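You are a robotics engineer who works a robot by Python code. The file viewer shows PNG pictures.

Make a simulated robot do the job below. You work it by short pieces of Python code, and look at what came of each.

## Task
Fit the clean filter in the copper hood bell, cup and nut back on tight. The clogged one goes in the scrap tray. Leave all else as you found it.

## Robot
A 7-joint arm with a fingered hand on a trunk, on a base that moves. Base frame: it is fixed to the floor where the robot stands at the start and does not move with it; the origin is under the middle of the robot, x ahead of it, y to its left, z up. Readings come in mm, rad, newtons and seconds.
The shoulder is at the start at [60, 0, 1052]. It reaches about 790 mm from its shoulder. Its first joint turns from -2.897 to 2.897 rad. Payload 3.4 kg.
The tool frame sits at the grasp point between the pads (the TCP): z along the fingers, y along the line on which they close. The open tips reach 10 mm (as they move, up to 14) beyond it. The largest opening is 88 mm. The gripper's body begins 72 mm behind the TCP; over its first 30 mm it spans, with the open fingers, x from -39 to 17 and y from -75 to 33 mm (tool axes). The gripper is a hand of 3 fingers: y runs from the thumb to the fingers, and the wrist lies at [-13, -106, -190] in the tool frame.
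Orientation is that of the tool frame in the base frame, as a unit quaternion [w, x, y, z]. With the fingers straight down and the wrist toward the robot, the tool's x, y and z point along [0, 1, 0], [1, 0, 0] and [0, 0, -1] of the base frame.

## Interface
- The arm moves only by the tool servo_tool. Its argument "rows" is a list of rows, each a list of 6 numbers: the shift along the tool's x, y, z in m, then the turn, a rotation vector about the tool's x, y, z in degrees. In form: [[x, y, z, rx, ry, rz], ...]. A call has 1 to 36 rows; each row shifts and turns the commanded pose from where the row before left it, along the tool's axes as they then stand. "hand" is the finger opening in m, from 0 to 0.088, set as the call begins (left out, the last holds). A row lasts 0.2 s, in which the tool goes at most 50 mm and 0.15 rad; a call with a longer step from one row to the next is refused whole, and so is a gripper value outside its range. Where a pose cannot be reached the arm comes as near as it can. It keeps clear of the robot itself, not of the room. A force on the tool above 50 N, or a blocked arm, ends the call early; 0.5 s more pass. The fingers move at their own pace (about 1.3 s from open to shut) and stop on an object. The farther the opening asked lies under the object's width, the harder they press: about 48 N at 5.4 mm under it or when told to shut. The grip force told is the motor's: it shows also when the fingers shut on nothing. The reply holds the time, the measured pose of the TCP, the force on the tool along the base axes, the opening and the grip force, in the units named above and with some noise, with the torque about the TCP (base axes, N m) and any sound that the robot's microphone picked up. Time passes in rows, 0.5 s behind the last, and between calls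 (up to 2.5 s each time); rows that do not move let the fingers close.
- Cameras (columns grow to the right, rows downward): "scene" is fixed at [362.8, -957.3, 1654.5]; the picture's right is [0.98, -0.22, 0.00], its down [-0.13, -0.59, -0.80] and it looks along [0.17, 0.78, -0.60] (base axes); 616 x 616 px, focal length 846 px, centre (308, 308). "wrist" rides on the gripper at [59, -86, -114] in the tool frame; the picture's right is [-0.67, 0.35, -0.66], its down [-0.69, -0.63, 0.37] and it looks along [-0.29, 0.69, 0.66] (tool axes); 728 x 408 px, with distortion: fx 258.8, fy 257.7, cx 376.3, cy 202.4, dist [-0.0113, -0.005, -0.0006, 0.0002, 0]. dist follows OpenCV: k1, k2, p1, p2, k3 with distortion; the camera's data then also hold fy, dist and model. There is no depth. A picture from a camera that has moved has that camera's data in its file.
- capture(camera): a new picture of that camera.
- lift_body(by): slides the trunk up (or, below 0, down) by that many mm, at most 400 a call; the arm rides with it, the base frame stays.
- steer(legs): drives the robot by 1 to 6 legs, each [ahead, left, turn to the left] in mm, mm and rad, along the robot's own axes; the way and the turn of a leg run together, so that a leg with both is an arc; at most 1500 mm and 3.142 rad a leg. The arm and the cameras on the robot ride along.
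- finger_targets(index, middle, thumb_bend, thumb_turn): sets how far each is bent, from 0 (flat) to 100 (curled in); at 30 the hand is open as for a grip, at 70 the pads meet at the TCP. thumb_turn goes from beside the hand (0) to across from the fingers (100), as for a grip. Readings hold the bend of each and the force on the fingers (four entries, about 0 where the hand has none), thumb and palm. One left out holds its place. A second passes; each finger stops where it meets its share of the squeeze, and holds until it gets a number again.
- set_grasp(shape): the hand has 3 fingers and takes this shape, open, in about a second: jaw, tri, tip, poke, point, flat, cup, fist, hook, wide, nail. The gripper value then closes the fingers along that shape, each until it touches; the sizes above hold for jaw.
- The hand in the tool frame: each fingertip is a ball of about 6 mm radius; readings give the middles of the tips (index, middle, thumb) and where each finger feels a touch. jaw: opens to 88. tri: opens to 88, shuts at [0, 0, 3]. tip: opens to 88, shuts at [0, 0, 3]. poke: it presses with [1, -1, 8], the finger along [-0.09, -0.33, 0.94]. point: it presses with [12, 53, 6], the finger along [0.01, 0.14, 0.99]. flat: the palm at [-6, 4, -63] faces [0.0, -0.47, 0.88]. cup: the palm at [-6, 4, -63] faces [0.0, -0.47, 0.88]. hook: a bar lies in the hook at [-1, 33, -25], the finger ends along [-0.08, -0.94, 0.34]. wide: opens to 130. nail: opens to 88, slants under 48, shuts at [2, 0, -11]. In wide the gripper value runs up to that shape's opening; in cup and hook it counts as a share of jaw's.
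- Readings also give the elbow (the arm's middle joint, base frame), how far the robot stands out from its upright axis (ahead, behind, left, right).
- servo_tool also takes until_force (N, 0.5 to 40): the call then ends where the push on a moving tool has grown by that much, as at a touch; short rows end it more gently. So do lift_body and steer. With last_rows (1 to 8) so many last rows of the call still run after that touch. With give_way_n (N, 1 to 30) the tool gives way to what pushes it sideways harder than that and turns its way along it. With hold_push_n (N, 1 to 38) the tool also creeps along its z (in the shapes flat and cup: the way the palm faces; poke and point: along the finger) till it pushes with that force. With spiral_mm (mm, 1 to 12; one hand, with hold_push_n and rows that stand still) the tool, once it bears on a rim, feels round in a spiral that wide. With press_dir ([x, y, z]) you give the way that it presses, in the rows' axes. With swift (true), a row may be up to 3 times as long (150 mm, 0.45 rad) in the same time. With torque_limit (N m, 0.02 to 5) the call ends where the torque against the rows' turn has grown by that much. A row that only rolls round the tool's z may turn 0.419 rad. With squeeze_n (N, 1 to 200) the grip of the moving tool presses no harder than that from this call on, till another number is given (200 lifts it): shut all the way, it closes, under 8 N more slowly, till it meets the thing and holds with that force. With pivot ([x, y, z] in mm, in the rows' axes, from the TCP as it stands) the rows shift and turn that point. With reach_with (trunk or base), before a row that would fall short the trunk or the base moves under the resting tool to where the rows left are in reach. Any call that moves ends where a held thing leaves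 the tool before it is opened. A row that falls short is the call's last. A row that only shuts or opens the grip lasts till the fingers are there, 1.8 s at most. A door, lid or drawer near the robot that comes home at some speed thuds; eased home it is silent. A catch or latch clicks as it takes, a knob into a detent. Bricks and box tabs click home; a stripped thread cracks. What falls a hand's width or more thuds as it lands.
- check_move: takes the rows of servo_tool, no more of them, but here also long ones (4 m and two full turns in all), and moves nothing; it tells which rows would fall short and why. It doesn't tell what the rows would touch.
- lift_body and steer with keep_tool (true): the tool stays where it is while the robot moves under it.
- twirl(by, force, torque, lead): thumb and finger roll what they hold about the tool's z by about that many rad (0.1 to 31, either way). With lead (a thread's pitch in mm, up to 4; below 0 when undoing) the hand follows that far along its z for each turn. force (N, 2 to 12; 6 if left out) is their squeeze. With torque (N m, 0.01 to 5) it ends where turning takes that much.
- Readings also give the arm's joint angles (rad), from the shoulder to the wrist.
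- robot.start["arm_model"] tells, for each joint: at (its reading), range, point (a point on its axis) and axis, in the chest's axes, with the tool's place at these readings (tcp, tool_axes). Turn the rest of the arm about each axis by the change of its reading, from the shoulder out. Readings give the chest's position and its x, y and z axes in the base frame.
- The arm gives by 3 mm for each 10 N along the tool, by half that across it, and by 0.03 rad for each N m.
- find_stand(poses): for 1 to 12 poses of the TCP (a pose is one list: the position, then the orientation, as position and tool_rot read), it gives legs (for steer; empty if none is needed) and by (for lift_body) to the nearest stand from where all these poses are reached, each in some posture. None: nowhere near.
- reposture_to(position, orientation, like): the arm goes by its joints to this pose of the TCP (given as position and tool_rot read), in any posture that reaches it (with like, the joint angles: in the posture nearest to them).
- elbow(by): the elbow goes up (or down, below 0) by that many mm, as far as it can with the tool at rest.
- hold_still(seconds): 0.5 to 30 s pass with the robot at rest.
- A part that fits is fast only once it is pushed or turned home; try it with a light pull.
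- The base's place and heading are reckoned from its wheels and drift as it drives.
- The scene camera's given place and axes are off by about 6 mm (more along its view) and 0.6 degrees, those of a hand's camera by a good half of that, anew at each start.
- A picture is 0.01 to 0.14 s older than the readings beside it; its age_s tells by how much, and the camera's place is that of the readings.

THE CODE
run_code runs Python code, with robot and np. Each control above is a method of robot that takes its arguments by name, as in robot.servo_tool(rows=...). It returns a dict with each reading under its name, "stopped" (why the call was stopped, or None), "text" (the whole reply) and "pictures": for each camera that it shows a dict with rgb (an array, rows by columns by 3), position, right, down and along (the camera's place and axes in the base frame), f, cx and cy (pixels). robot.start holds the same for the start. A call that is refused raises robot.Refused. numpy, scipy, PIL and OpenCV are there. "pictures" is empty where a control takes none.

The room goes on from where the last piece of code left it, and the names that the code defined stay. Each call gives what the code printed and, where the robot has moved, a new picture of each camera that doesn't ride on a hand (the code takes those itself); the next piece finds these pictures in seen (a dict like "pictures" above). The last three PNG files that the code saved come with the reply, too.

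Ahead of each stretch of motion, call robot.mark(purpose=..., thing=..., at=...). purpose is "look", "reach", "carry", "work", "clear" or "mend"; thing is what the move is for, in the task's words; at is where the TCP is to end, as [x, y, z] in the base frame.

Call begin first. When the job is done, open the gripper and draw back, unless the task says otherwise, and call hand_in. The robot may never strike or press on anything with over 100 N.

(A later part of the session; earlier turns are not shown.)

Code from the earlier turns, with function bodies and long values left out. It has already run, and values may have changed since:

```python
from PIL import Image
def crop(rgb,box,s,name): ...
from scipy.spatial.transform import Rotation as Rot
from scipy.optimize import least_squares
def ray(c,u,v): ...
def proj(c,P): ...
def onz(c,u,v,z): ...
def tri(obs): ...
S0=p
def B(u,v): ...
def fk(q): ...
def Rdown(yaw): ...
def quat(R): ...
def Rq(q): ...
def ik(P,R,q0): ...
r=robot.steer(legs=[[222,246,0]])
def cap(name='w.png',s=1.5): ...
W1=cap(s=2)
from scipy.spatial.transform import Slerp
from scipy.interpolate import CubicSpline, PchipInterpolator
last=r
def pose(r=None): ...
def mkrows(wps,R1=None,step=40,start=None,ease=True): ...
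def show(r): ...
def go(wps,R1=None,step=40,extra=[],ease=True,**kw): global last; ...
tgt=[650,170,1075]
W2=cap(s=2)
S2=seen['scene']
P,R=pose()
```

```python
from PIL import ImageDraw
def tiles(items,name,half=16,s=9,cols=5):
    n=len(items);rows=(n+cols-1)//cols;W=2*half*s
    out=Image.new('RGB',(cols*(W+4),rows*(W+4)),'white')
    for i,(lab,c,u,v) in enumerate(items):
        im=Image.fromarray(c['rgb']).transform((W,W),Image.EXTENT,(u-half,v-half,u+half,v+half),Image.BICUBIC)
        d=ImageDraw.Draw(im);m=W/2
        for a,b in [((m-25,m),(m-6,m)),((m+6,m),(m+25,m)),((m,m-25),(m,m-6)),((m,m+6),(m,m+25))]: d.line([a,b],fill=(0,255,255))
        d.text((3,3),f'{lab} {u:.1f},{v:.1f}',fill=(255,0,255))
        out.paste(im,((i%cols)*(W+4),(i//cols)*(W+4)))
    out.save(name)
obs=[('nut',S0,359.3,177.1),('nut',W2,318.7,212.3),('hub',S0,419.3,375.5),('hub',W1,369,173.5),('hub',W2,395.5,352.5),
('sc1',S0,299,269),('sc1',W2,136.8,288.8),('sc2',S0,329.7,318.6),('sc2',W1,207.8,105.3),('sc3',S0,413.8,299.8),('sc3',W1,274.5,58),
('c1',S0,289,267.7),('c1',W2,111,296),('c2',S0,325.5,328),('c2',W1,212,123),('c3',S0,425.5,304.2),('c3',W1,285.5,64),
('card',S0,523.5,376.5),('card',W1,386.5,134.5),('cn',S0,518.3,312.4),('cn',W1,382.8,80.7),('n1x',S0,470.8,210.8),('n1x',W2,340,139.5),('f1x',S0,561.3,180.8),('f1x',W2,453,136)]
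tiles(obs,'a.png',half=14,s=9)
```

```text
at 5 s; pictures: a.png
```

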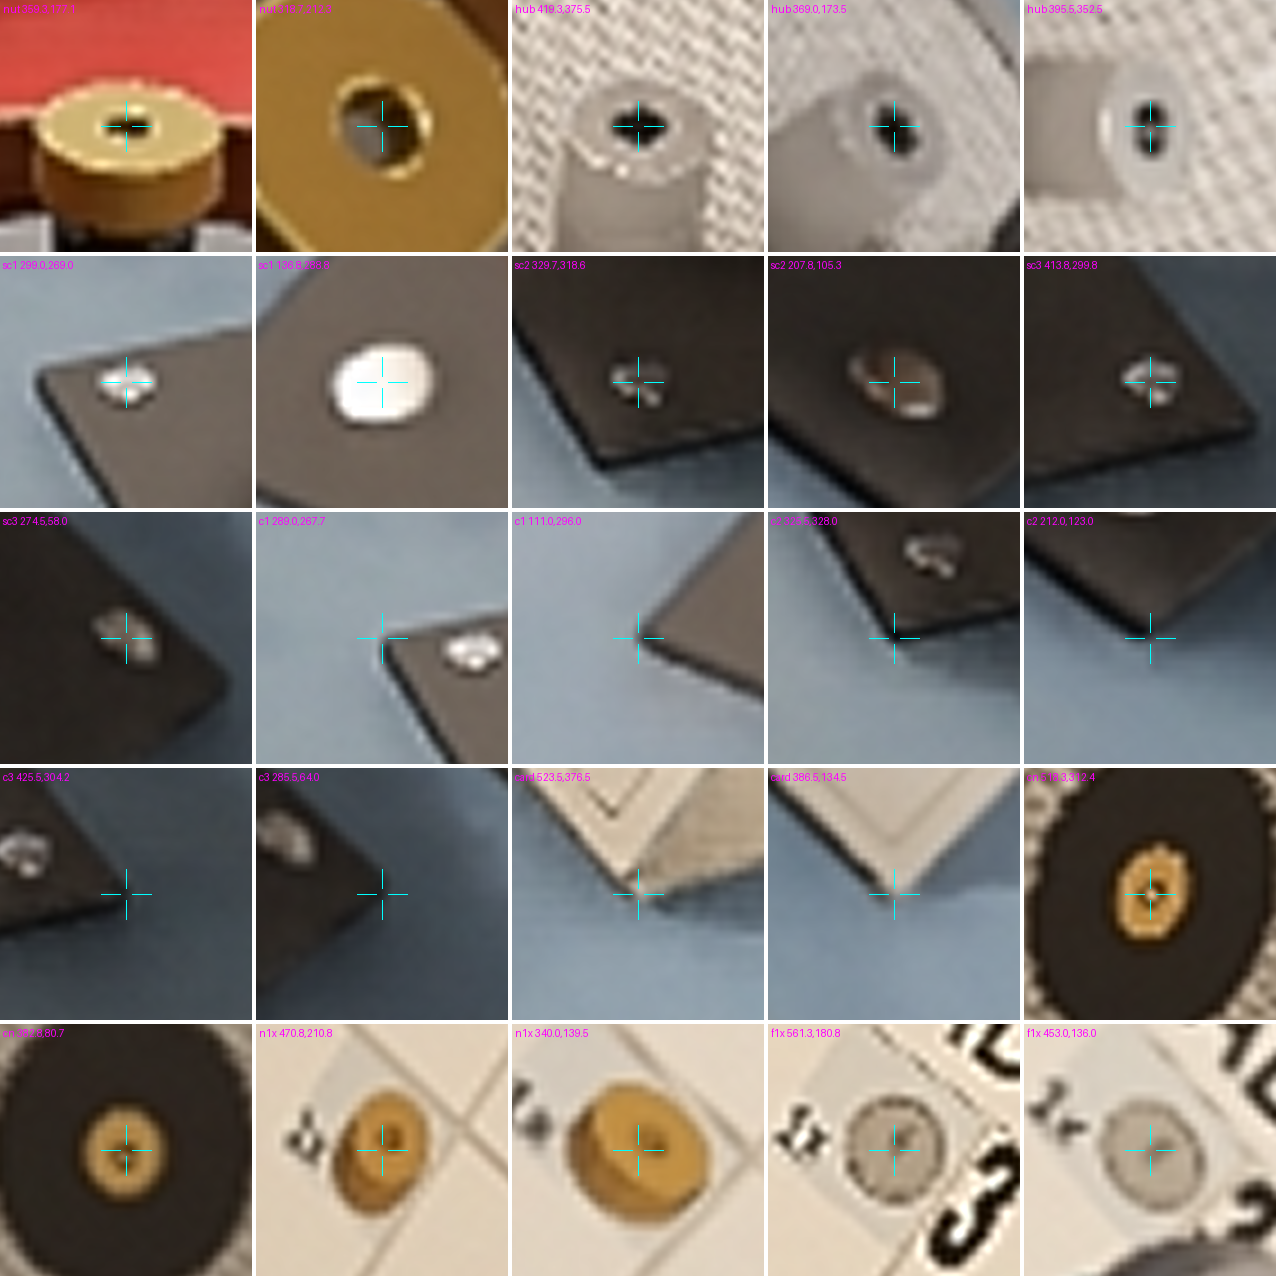

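```python
obs=[('nut',S0,359.4,177.2),('nut',W2,318.7,212.3),('hub',S0,419.4,375.6),('hub',W1,369.2,173.9),('hub',W2,395.6,352.8),
('sc1',S0,299.1,269.1),('sc1',W2,136.8,288.9),('sc2',S0,329.9,318.7),('sc2',W1,208.1,105.4),('sc3',S0,413.9,299.7),('sc3',W1,274.6,57.7),
('card',S0,523.2,376.6),('card',W1,386.6,135),('cn',S0,518.5,312.3),('cn',W1,382.7,80.9),('n1x',S0,470.7,211.2),('n1x',W2,340.1,139.8),('f1x',S0,561.3,180.8),('f1x',W2,453.4,136.5)]
P,R=pose();tp=[P+R@t for t in last['fingertips']]
known=[(tp[2],S2,313.3,153.9,1.0),(tp[1],S2,362.8,152.4,1.0),(tp[0],W2,373.6,204.3,3),(tp[1],W2,389.3,217,3),(tp[2],W2,329,308,5)]
def corr(c,x):
    k=x[6:12] if 'dist' in c else x[0:6]
    A=np.array([c['right'],c['down'],c['along']]).T
    U,_,Vt=np.linalg.svd(A);A=U@Vt
    A2=A@Rot.from_rotvec(k[3:],degrees=True).as_matrix()
    d=dict(c);d['position']=c['position']+A@k[:3];d['right'],d['down'],d['along']=A2.T
    return d
def BA(obs,known,known_w=1,verbose=True):
    names=sorted(set(o[0] for o in obs))
    X0=[tri([(c,u,v) for n,c,u,v in obs if n==m])[0] for m in names]
    def f(x):
        pts=dict(zip(names,x[12:].reshape(-1,3)))
        res=[x[0:3]/[5,5,8],x[3:6]/0.5,x[6:9]/2.5,x[9:12]/0.3]
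        for n,c,u,v in obs: res.append((proj(corr(c,x),pts[n])[0]-[u,v])/0.5)
        for Pk,c,u,v,s in known: res.append((proj(corr(c,x),Pk)[0]-[u,v])/s)
        return np.concatenate(res)
    s=least_squares(f,np.r_[np.zeros(12),np.ravel(X0)])
    cov=np.linalg.inv(s.jac.T@s.jac);sd=np.sqrt(np.diag(cov))
    pts=dict(zip(names,s.x[12:].reshape(-1,3)))
    if verbose:
        print('cal',s.x[:12].round(2));print('res',s.fun[12:].round(1))
        for i,n in enumerate(names): print(n,pts[n].round(1),sd[12+3*i:15+3*i].round(1))
    return s.x[:12],pts
cal,pts=BA(obs,known)
print((pts['sc1']+pts['sc3'])/2)
```

```text
cal [ 2.24 -0.17  5.39 -0.26 -0.26 -0.36  3.02  1.15  1.99 -0.23  0.24  0.12]
res [-0.   0.   0.  -0.   0.4 -0.2 -0.1  0.1 -0.2  0.3 -0.4  0.1  0.1 -0.2
  0.  -0.  -0.   0.   0.  -0.1 -0.   0.1  0.  -0.1 -0.   0.1  0.  -0.
 -0.   0.1 -0.1  0.1  0.1 -0.1 -0.1  0.2  0.1 -0.2  0.8  0.1 -0.5  0.2
  0.4  0.2  0.   0.6  0.6 -0.8]
card [884.6 -86.7 798.2] [2.4 2.  2.3]
cn [902.   -5.9 857.1] [2.3 2.1 2.2]
f1x [ 985.5   89.6 1025.6] [1.7 1.8 2. ]
hub [716.5 -90.6 834.5] [1.8 1.6 1.6]
n1x [900.5 214.  910.1] [1.6 1.8 2. ]
nut [ 693.6  190.2 1010.9] [1.1 1.2 1.3]
sc1 [608.6 254.7 803.9] [1.5 1.5 2. ]
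sc2 [629.7 104.8 803.7] [1.9 2.  2.3]
sc3 [780.  126.9 803.5] [2.2 2.4 2.2]
[694.27000779 190.82701926 803.68574087]
at 5 s; pictures: none, as the robot has not moved
```

```python
def circ(C,r,z,n=48):
    a=np.linspace(0,2*np.pi,n);return np.c_[C[0]+r*np.cos(a),C[1]+r*np.sin(a),np.full(n,z)]
def overlay(c,curves,box,s,name,dots=True):
    im=Image.fromarray(c['rgb']).crop(box);im=im.resize((int(im.width*s),int(im.height*s)),Image.BICUBIC);d=ImageDraw.Draw(im)
    cc=corr(c,cal)
    for cv in curves:
        uv=(proj(cc,cv)-box[:2])*s
        for u,v in uv: d.ellipse([u-1.5,v-1.5,u+1.5,v+1.5],fill=(0,255,255))
    im.save(name)
C=np.array([693.6,190.2])
cur=[circ(C,16.5,1011,24),circ(C,16.5,998,24),circ(C,4,1011,12),circ(C,12,975,24),circ(C,56,964),circ(C,56,953),circ(C,104,956),circ(C,90,927)]
overlay(W2,cur,(135,120,395,370),4.5,'a.png')
overlay(S0,cur,(285,160,435,260),8,'b.png')
```

```text
at 5 s; pictures: a.png, b.png
```

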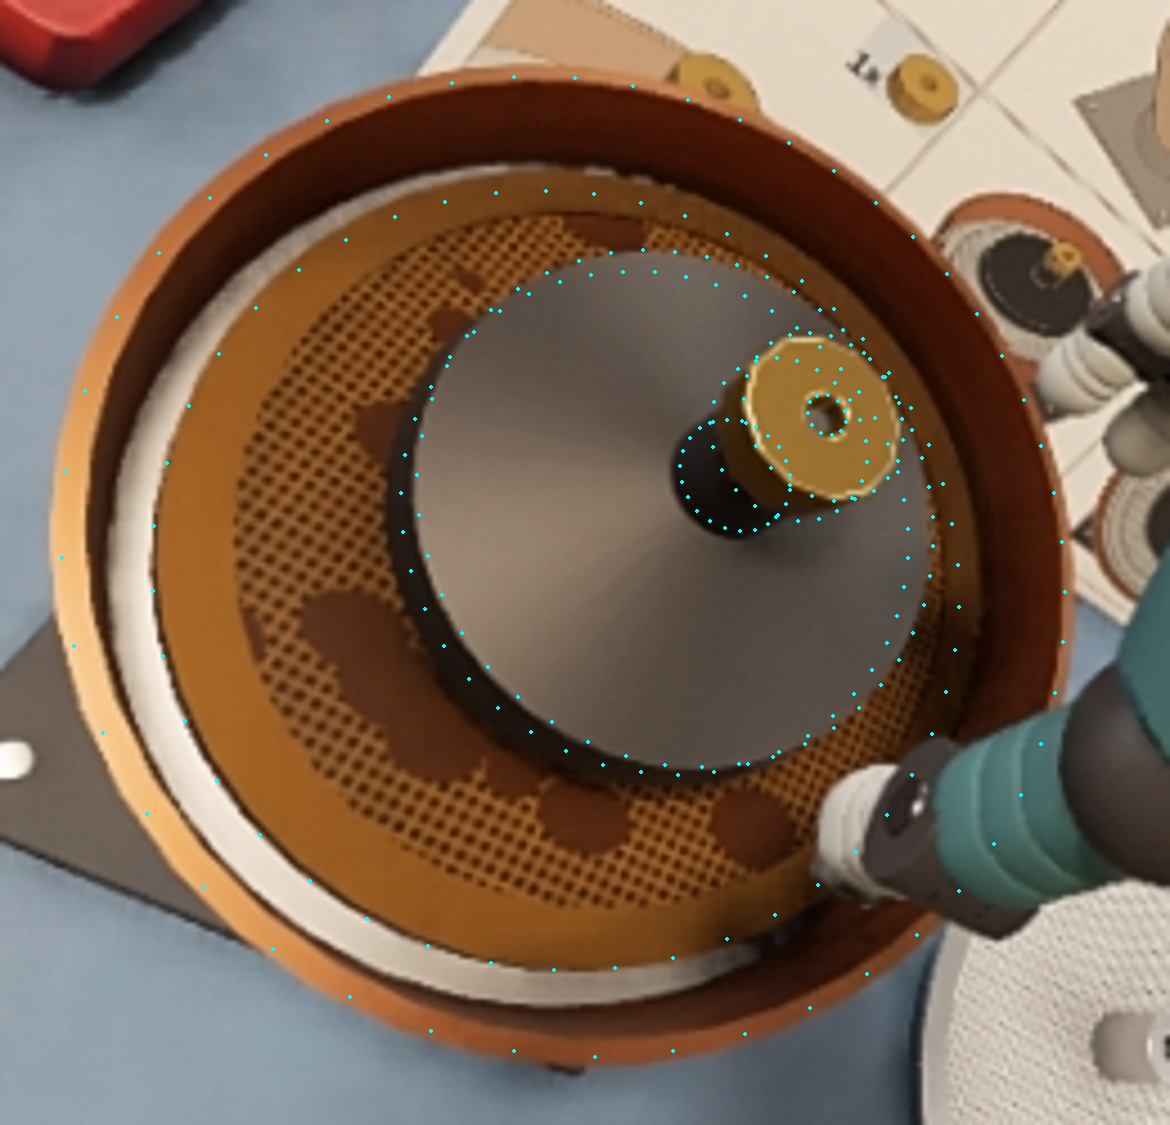

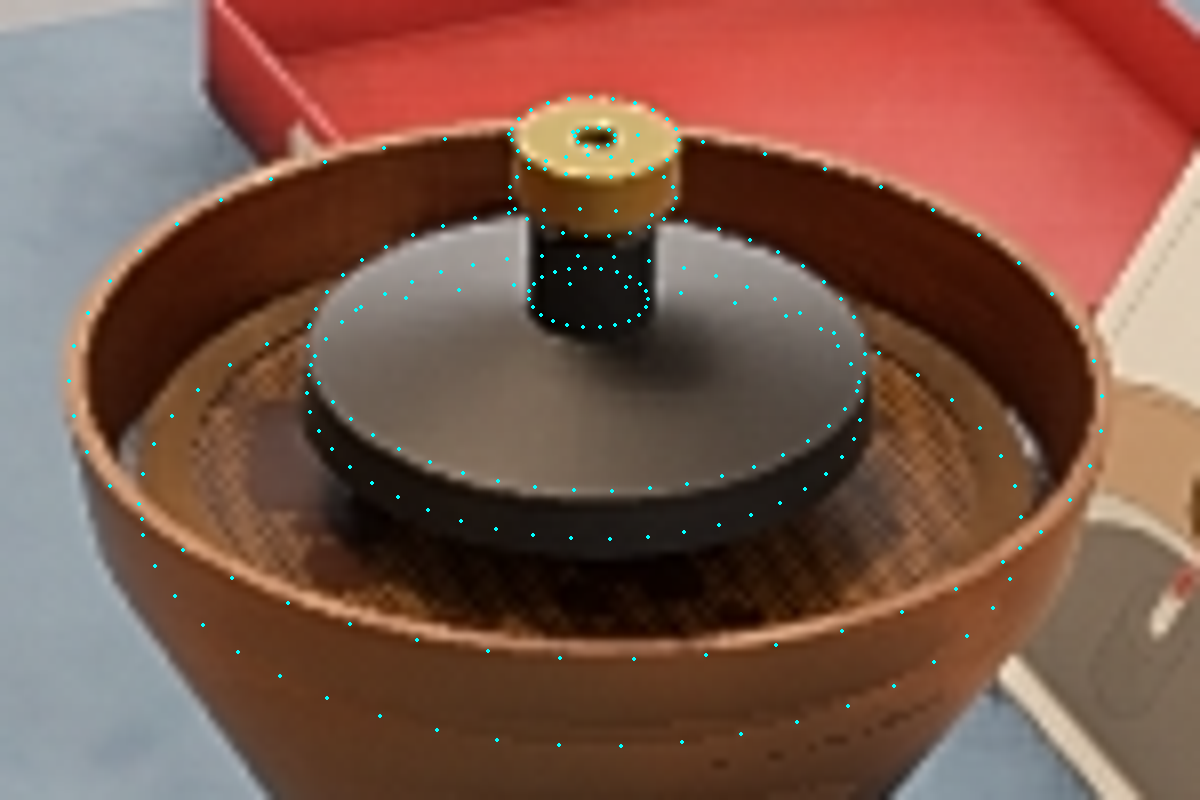

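```python
robot.mark(purpose='reach',thing='nut',at=[693.6,190.2,1008])
last=robot.set_grasp(shape='tip');show(last)
go([[688,187.5,1048],[693.6,190.2,1025],[693.6,190.2,1008]],Rdown(0),step=22,hand=0.048)
W3=cap(None);r3=last
overlay(W3,[circ(C,16,1011,24),circ(C,16,998,24)],(290,160,450,330),6,'a.png')
S3=robot.capture(camera='scene')['pictures']['scene']
crop(S3['rgb'],(310,130,410,230),9,'b.png')
```

```text
t 6.2 stop None P [ 651.5  168.7 1072.9] tilt [ 0.001  0.001 -1.   ] yaw 0.2 F [0.2, 0.1, 0.0] T [0.02, 0.02, -0.02] w 80.2 g 0.1 ff [0.0, 0.1, 0.0, 0.0, 0.0, 0.0]
   q [0.969, -0.281, 0.531, 2.079, 0.567, 0.768, -0.716] tips [[-0.4, 47.8, 1.5], [-8.4, -3.3, -38.0], [0.4, -49.6, 1.4]]
t 7.9 stop None P [ 694.7  191.2 1008.2] tilt [ 0.001 -0.001 -1.   ] yaw -0.3 F [-1.0, 0.2, -0.5] T [-0.01, -0.02, -0.02] w 47.2 g 0.0 ff [0.0, 0.0, 0.1, 0.1, 0.1, 0.0]
   q [0.953, -0.051, 0.705, 2.094, 0.374, 0.48, -0.51] tips [[1.2, 28.3, 3.2], [-8.6, -2.9, -38.3], [-0.6, -30.2, 2.1]]
   > joints allow a turn about the tool's z of: [0.0, -2.618]
at 8 s; pictures: scene, a.png, b.png
```

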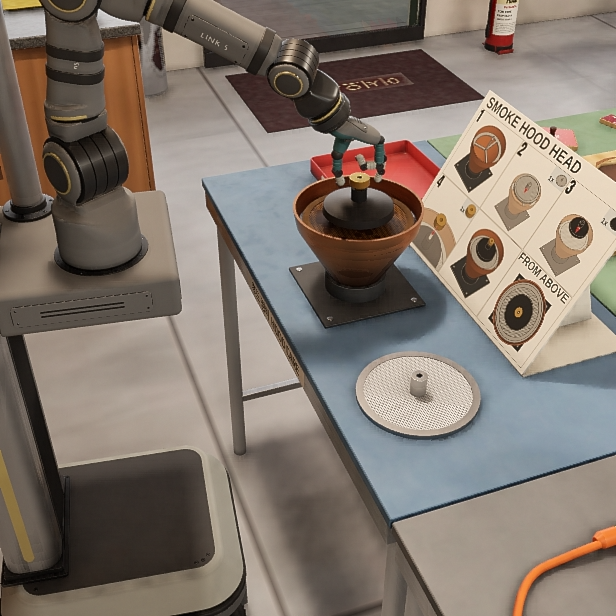

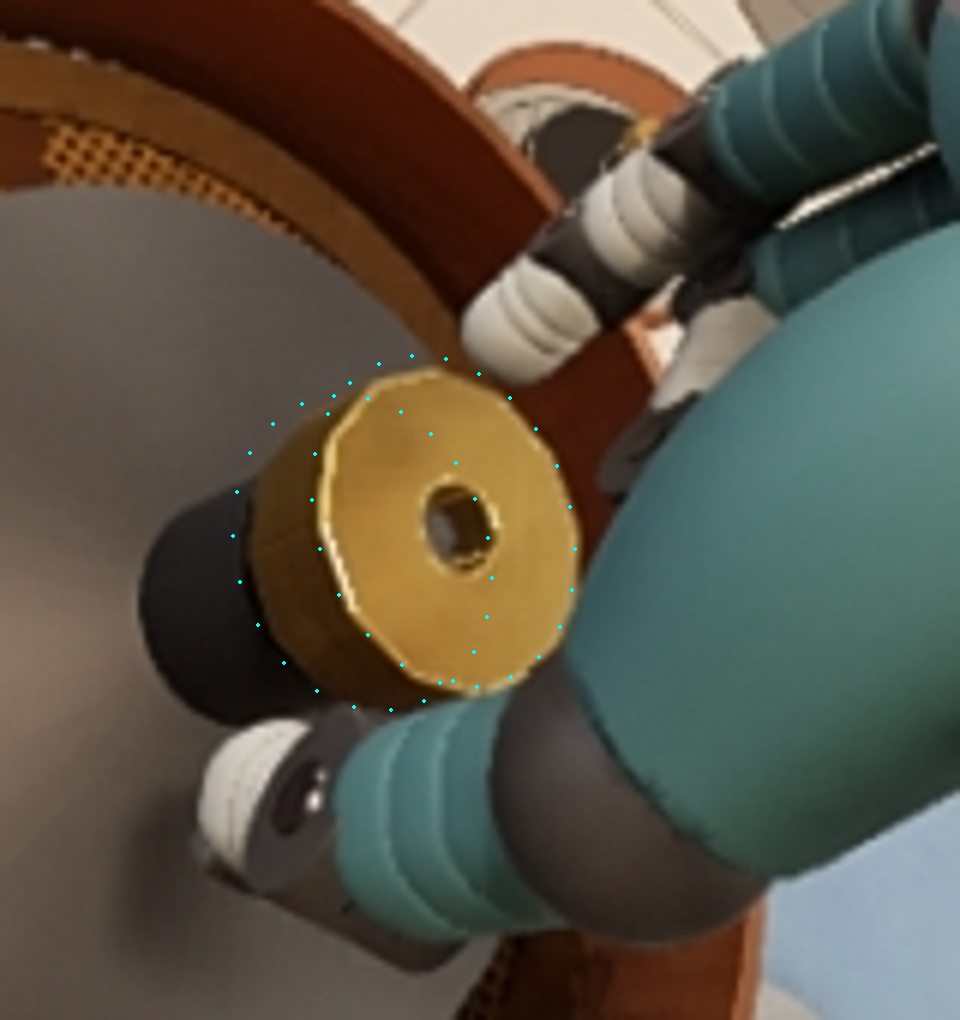

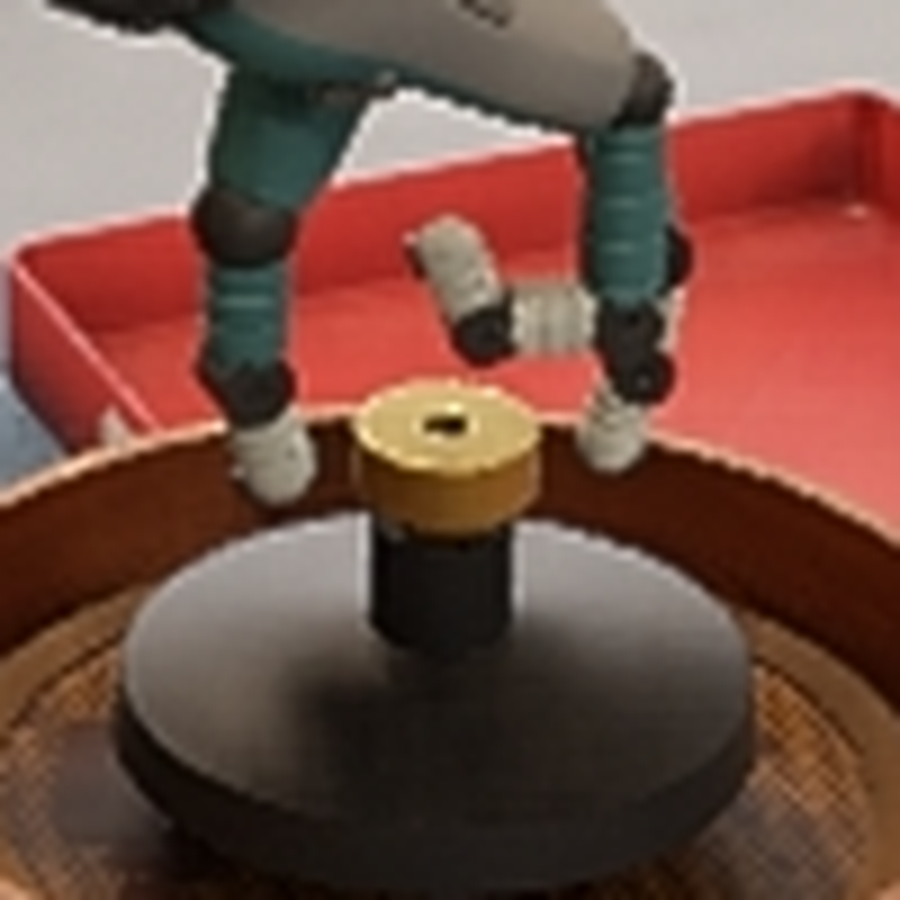

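```python
obs+=[('nut',W3,366.6,247.2)]
P,R=pose();tp=[P+R@t for t in last['fingertips']]
known+=[(tp[2],S3,340.8,182.2,0.7),(tp[0],S3,378,178.7,0.7),(tp[0],W3,374.4,216.5,2)]
cal,pts=BA(obs,known)
print(tp, (tp[0]+tp[2])/2)
print(robot.check_move(rows=[[0,0,0,0,0,10]]*6)['text'])
print(robot.check_move(rows=[[0,0,0,0,0,-10]]*6)['text'])
```

```text
cal [ 1.85  0.08  6.54 -0.21 -0.25 -0.39  2.53  0.15  1.8  -0.28  0.33  0.12]
res [-0.2 -0.5  0.9  0.9  0.5 -0.2 -0.1  0.  -0.2  0.4 -0.   0.   0.  -0.
 -0.   0.   0.  -0.  -0.   0.1  0.  -0.1  0.  -0.  -0.   0.  -0.   0.1
  0.  -0.1 -0.1  0.1  0.1 -0.1 -0.   0.1  0.1 -0.1 -0.6 -0.5  0.9  0.5
 -0.3  0.6  0.5  0.6  0.1  1.   0.7 -0.4  0.9 -0.2 -1.4 -0.2  0.  -1.2]
card [884.1 -86.3 799.3] [2.2 1.8 2. ]
cn [901.6  -5.7 858.1] [2.  1.8 1.8]
f1x [ 985.1   90.1 1026.4] [1.5 1.6 1.6]
hub [716.5 -90.  835.3] [1.5 1.3 1.3]
n1x [900.2 214.4 911.1] [1.4 1.5 1.6]
nut [ 693.2  190.6 1012.1] [0.8 0.8 0.9]
sc1 [609.  255.2 804.7] [1.2 1.2 1.7]
sc2 [629.5 104.9 804.9] [1.6 1.7 2. ]
sc3 [779.6 126.8 804.7] [1.9 2.1 1.9]
[array([ 723.01082247,  192.23535726, 1005.03845507]), array([ 691.69736603,  182.67087587, 1046.50793953]), array([ 664.50008022,  190.76786258, 1006.0580143 ])] [ 693.75545135  191.50160992 1005.54823468]
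every row is in reach
fingertips at the last pose, as now bent (base frame): [[709.0, 165.0, 1006.0], [686.0, 189.0, 1048.0], [679.0, 218.0, 1007.0]]
every row is in reach
fingertips at the last pose, as now bent (base frame): [[709.0, 216.0, 1006.0], [700.0, 184.0, 1048.0], [679.0, 164.0, 1007.0]]
at 8 s; pictures: scene
```

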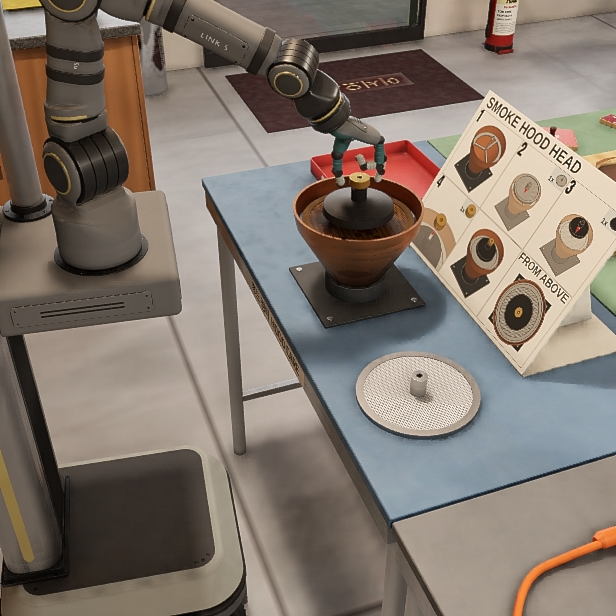

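```python
robot.mark(purpose='work',thing='nut',at=[694,191,1010])
last=robot.twirl(by=-12.5,force=10,lead=-1.25);show(last)
def look(box=(290,160,450,330),cur=[],sbox=(310,130,410,230),s=6,ss=9):
    W=cap(None);S=robot.capture(camera='scene')['pictures']['scene']
    overlay(W,cur,box,s,'a.png');overlay(S,cur,sbox,ss,'b.png')
    return W,S
C=pts['nut'][:2]
W4,S4=look(cur=[circ(C,16,1012,24)])
```

```text
t 80.0 stop None P [ 693.7  188.9 1010.6] tilt [-0.006  0.007 -1.   ] yaw 119.5 F [0.2, 0.2, 0.1] T [-0.02, 0.01, -0.01] w 34.8 g 0.0 ff [0.0, 0.1, 0.0, 0.0, 0.0, 0.0]
   q [0.696, 0.756, 0.684, 1.131, 0.086, 1.768, -2.15] tips [[-0.1, 24.7, 3.7], [-7.7, -2.9, -40.0], [-0.1, -25.1, 2.9]]
   > mean force: [-0.07, 0.07, -0.21]
   > fingers rolled: -8.378
   > strokes: 8
at 80 s; pictures: scene, a.png, b.png
```

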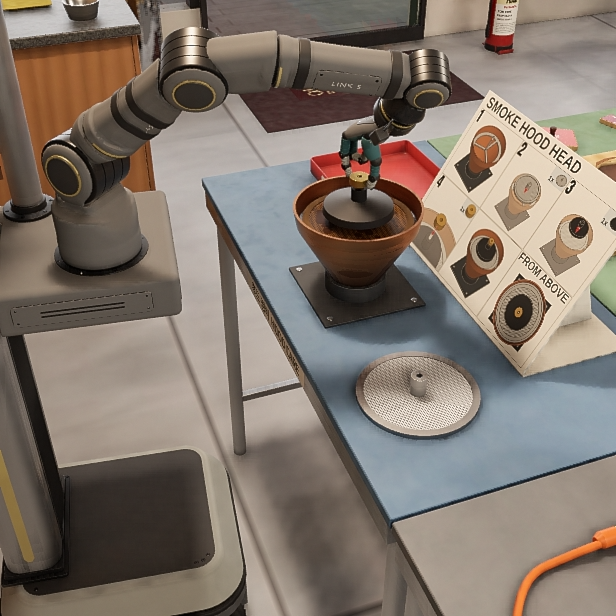

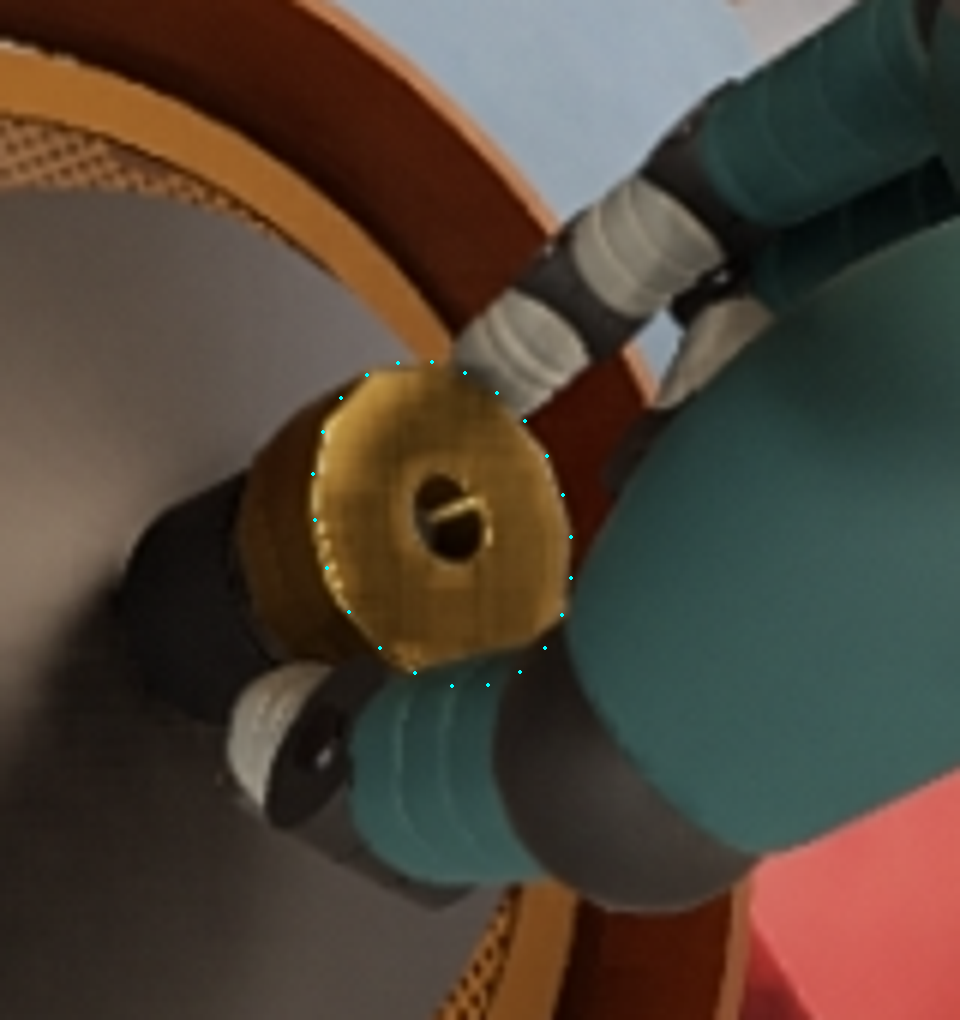

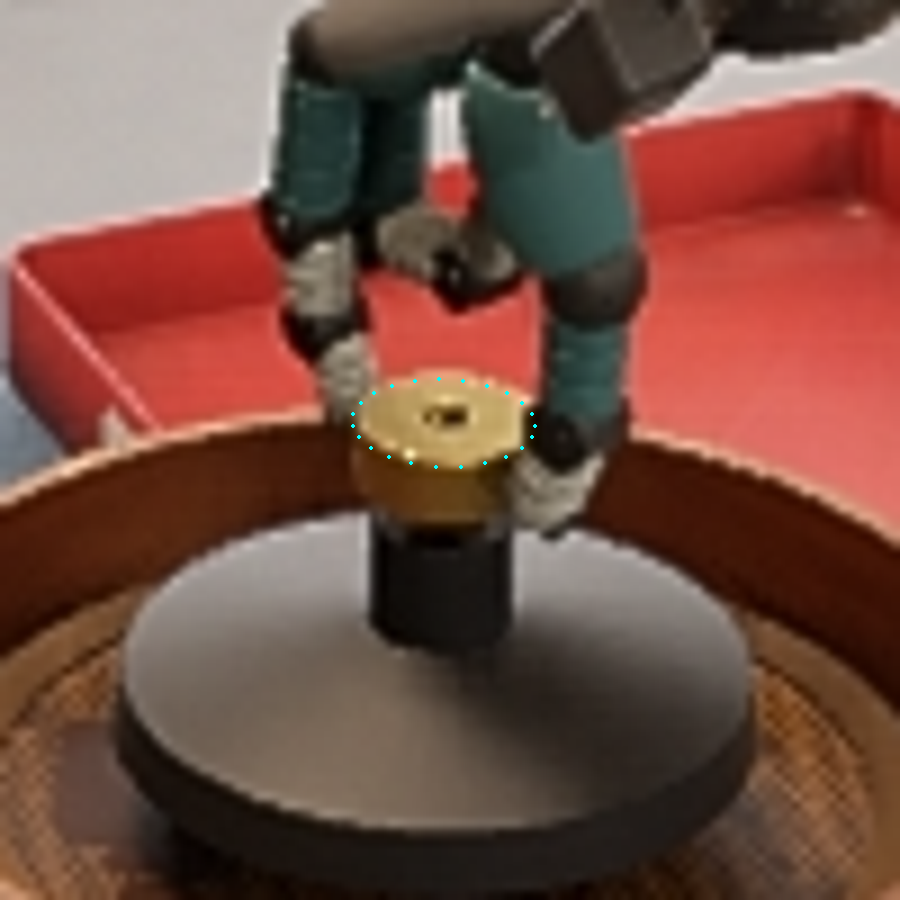

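```python
r4=last
last=robot.twirl(by=-25,force=8,lead=-1.5);show(last)
W5,S5=look(cur=[circ(C,16,1012,24)])
```

```text
t 158.7 stop None P [ 692.9  190.5 1015.3] tilt [ 0.01   0.002 -1.   ] yaw 118.4 F [-0.1, -1.0, 0.4] T [-0.01, 0.0, 0.01] w 31.9 g 0.1 ff [0.0, 0.0, 0.0, 0.0, 0.0, 0.0]
   q [0.693, 0.724, 0.656, 1.152, 0.117, 1.751, -2.155] tips [[0.1, 23.0, 3.7], [-7.4, -2.8, -39.8], [-0.1, -21.8, 3.3]]
   > mean force: [-0.13, -0.05, -0.04]
   > fingers rolled: -7.33
   > strokes: 8
at 159 s; pictures: scene, a.png, b.png
```

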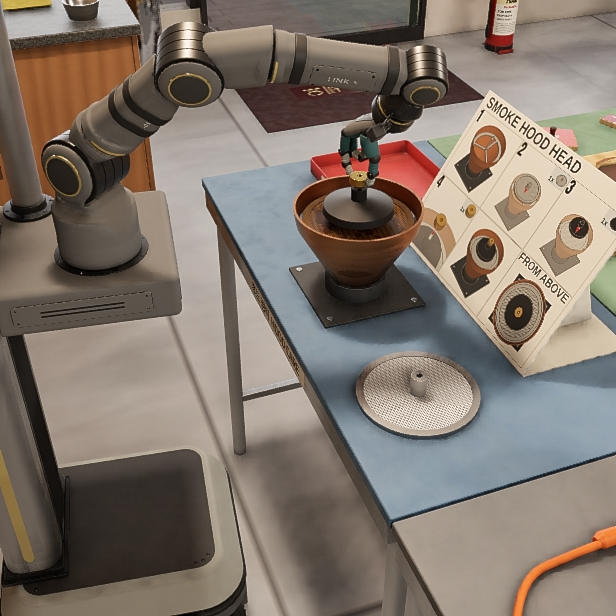

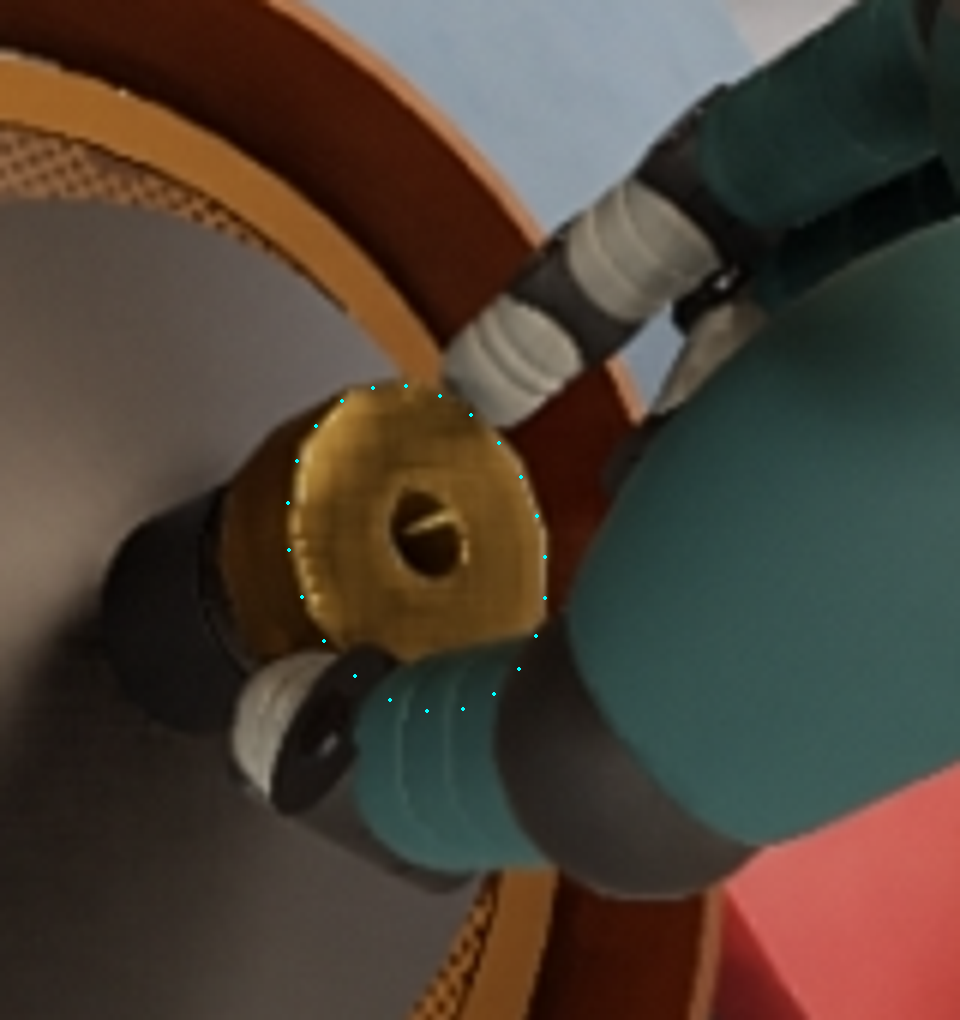

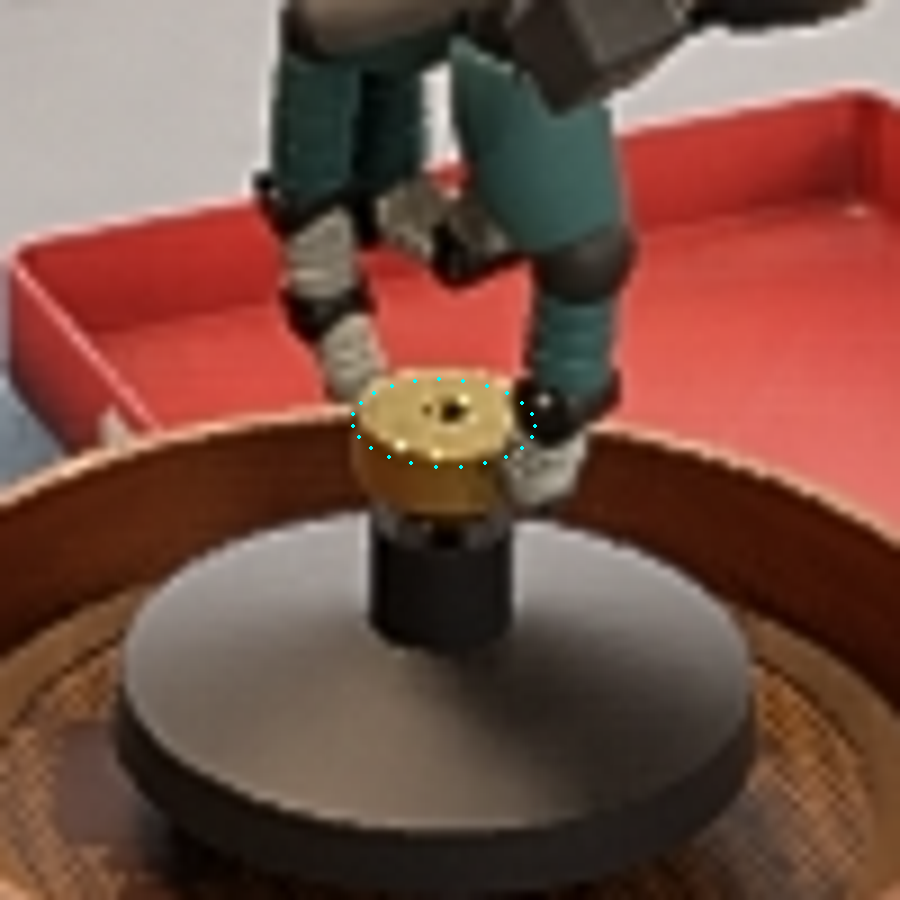

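```python
def yawof(R): return np.degrees(np.arctan2(R[1,1],R[0,1]))
def turnrows(P1,yaw1,per=18,start=None,yaw0=None):
    P0,R0=start or pose()
    y0=yawof(R0) if yaw0 is None else yaw0
    n=max(int(np.ceil(abs(yaw1-y0)/per)),2)
    wts=np.r_[0.45,np.ones(n-1),0.55];fr=np.cumsum(wts)/wts.sum()
    E=Rot.from_matrix(Rdown(y0).T@R0).as_rotvec()
    rows=[];Pp,Rp=P0,R0
    for i,a in enumerate(fr):
        b=min(1,(i+1)/1)
        P=P0+(np.array(P1)-P0)*np.array([min(1,a*3),min(1,a*3),a]);R=Rdown(y0+(yaw1-y0)*a)@Rot.from_rotvec(E*(1-b)).as_matrix()
        rows.append([float(x) for x in list(Rp.T@(P-Pp)/1000)+list(Rot.from_matrix(Rp.T@R).as_rotvec(degrees=True))])
        Pp,Rp=P,R
    return rows
rows=turnrows([C[0],C[1],1012],-90)
print(np.round(rows,4))
print(robot.check_move(rows=rows)['text'])
q=np.array(last['joint angles'])
for y in range(120,-130,-30):
    q,e=ik(np.array([C[0],C[1],1012])-last['chest position'],Rdown(y),q);print(y,q.round(2),round(e,1))
```

```text
[[-0.00000e+00 -0.00000e+00  1.00000e-04 -1.02400e-01  5.64500e-01
   7.81480e+00]
 [-1.00000e-04 -0.00000e+00  3.00000e-04  0.00000e+00  0.00000e+00
   1.73648e+01]
 [-1.00000e-04  0.00000e+00  3.00000e-04  0.00000e+00  0.00000e+00
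   1.73648e+01]
 [-1.00000e-04  0.00000e+00  3.00000e-04  0.00000e+00  0.00000e+00
   1.73648e+01]
 [-0.00000e+00  0.00000e+00  3.00000e-04  0.00000e+00  0.00000e+00
   1.73648e+01]
 [ 0.00000e+00  0.00000e+00  3.00000e-04  0.00000e+00  0.00000e+00
   1.73648e+01]
 [ 0.00000e+00  0.00000e+00  3.00000e-04  0.00000e+00  0.00000e+00
   1.73648e+01]
 [ 0.00000e+00  0.00000e+00  3.00000e-04  0.00000e+00  0.00000e+00
   1.73648e+01]
 [ 0.00000e+00  0.00000e+00  3.00000e-04  0.00000e+00  0.00000e+00
   1.73648e+01]
 [ 0.00000e+00  0.00000e+00  3.00000e-04  0.00000e+00  0.00000e+00
   1.73648e+01]
 [ 0.00000e+00  0.00000e+00  3.00000e-04  0.00000e+00  0.00000e+00
   1.73648e+01]
 [ 0.00000e+00  0.00000e+00  3.00000e-04  0.00000e+00  0.00000e+00
   1.73648e+01]
 [ 0.00000e+00  0.00000e+00  2.00000e-04  0.00000e+00  0.00000e+00
   9.55060e+00]]
every row is in reach
fingertips at the last pose, as now bent (base frame): [[693.0, 167.0, 1008.0], [686.0, 193.0, 1052.0], [693.0, 213.0, 1009.0]]
120 [ 0.68  0.74  0.66  1.14  0.1   1.77 -2.17] 0.0
90 [ 0.81  0.54  0.6   1.42  0.33  1.44 -1.89] 0.0
60 [ 0.88  0.31  0.55  1.71  0.54  1.11 -1.63] 0.0
30 [ 0.87  0.09  0.53  1.95  0.64  0.78 -1.27] 0.0
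0 [ 0.9  -0.06  0.65  2.09  0.39  0.49 -0.52] 0.0
-30 [ 1.63 -0.47  1.36  2.09  0.45  0.55  0.06] 0.0
-60 [ 1.8  -0.84  1.44  1.95  0.49  0.85  0.61] 0.0
-90 [ 1.99 -1.06  1.48  1.71  0.5   1.24  1.08] 0.0
-120 [ 2.23 -1.17  1.51  1.42  0.53  1.65  1.49] 0.0
at 159 s; pictures: scene
```

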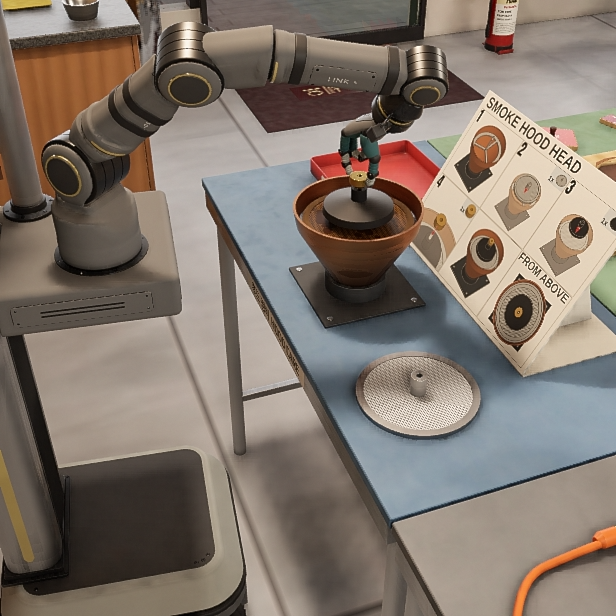

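```python
Z=[0.,0,0,0,0,0]
def back(z,yaw,per=18,hand=0.046):
    global last
    last=robot.servo_tool(rows=turnrows([C[0],C[1],z],yaw,per),hand=hand);show(last)
def stroke(z,yaw,per=14,sq=9,tail=2,**kw):
    global last
    last=robot.servo_tool(rows=[Z]+turnrows([C[0],C[1],z],yaw,per)+[Z]*tail,hand=0.0,squeeze_n=sq,**kw);show(last)
robot.mark(purpose='work',thing='nut',at=[C[0],C[1],1013])
back(1011.5,-70)
W6,S6=look(cur=[circ(C,16,1015,24)])
```

```text
t 161.7 stop None P [ 693.1  190.2 1011.4] tilt [ 0.002  0.    -1.   ] yaw -70.2 F [-0.7, -0.2, 0.2] T [0.01, 0.01, 0.05] w 44.0 g 0.0 ff [0.0, 0.0, 0.0, 0.0, 0.0, 0.0]
   q [0.883, 0.271, 1.091, 1.88, -0.96, 1.213, 1.806] tips [[-0.3, 29.0, 4.3], [-7.4, -2.8, -39.8], [0.6, -29.1, 3.2]]
   > joints allow a turn about the tool's z of: [1.571, -0.873]
at 162 s; pictures: scene, a.png, b.png
```

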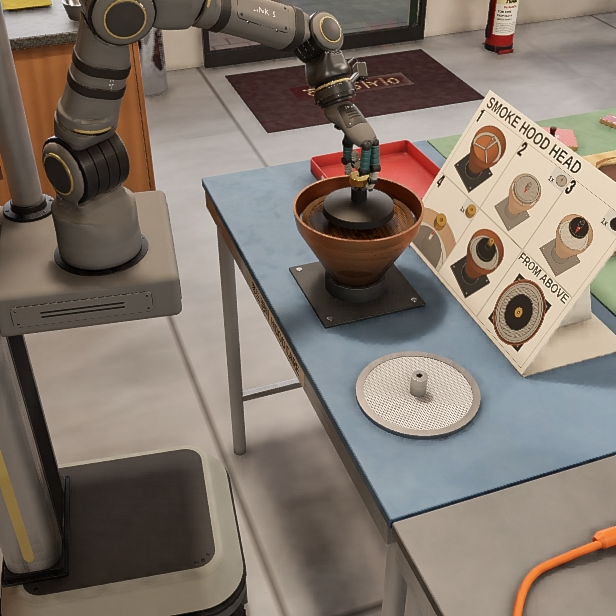

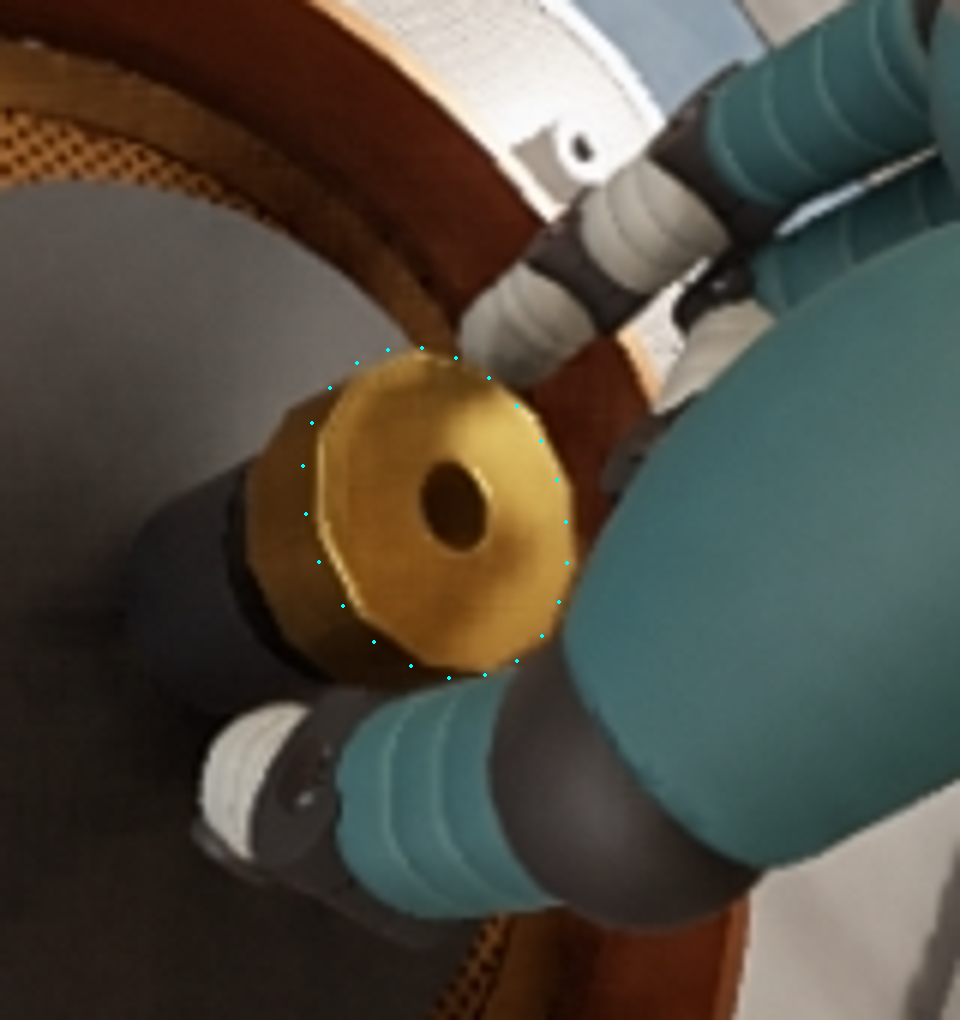

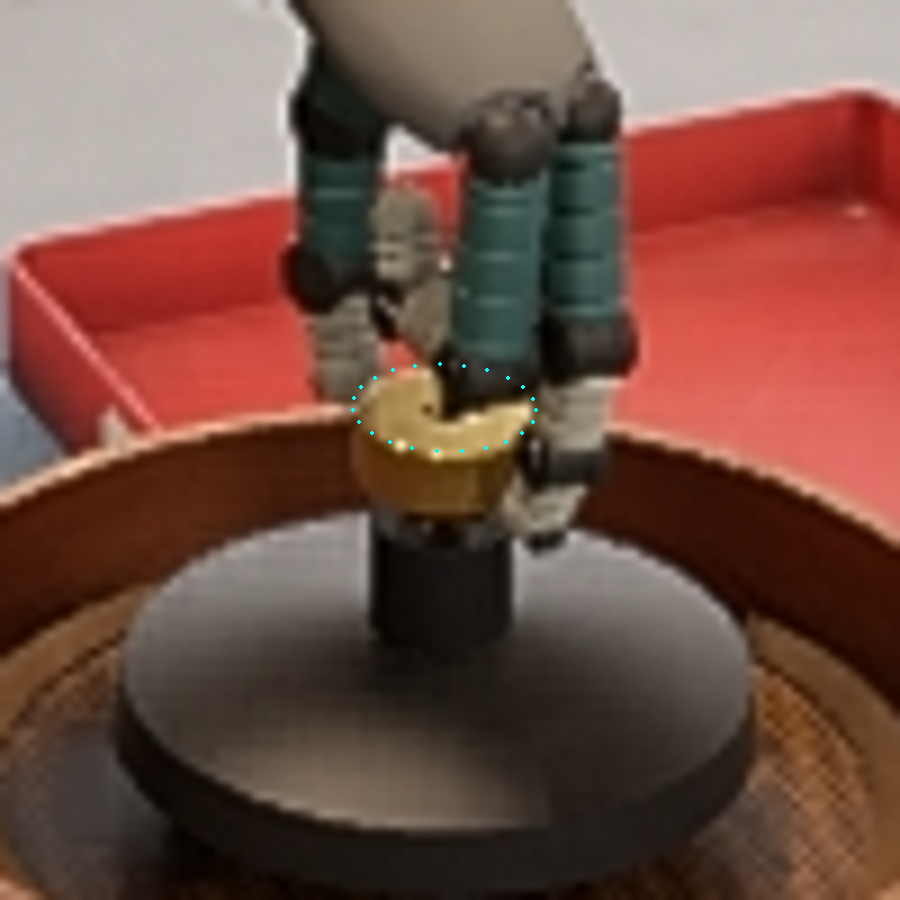

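```python
print(robot.check_move(rows=turnrows([C[0],C[1],1013.5],110,14))['text'])
stroke(1013.5,110)
W7,S7=look(cur=[circ(C,16,1015,24)])
```

```text
every row is in reach
fingertips at the last pose, as now bent (base frame): [[684.0, 218.0, 1011.0], [701.0, 190.0, 1055.0], [704.0, 163.0, 1012.0]]
t 166.0 stop None P [ 692.7  190.4 1014.3] tilt [-0.003  0.006 -1.   ] yaw 110.3 F [-0.1, -0.6, -4.5] T [0.01, 0.0, -0.06] w 25.3 g 9.1 ff [7.8, 0.0, 0.1, 0.1, 8.1, 0.1]
   q [0.754, 0.7, 0.691, 1.213, 0.148, 1.674, -2.047] tips [[1.5, 17.4, 3.0], [-7.2, -2.4, -48.5], [1.7, -18.9, 3.5]]
   > mean force: [-1.46, -0.43, -4.24]
   > touch: [[1.6, 14.1, 3.9], -, [2.9, -14.0, 3.0]]
   > joints allow a turn about the tool's z of: [2.094, -0.524]
at 166 s; pictures: scene, a.png, b.png
```

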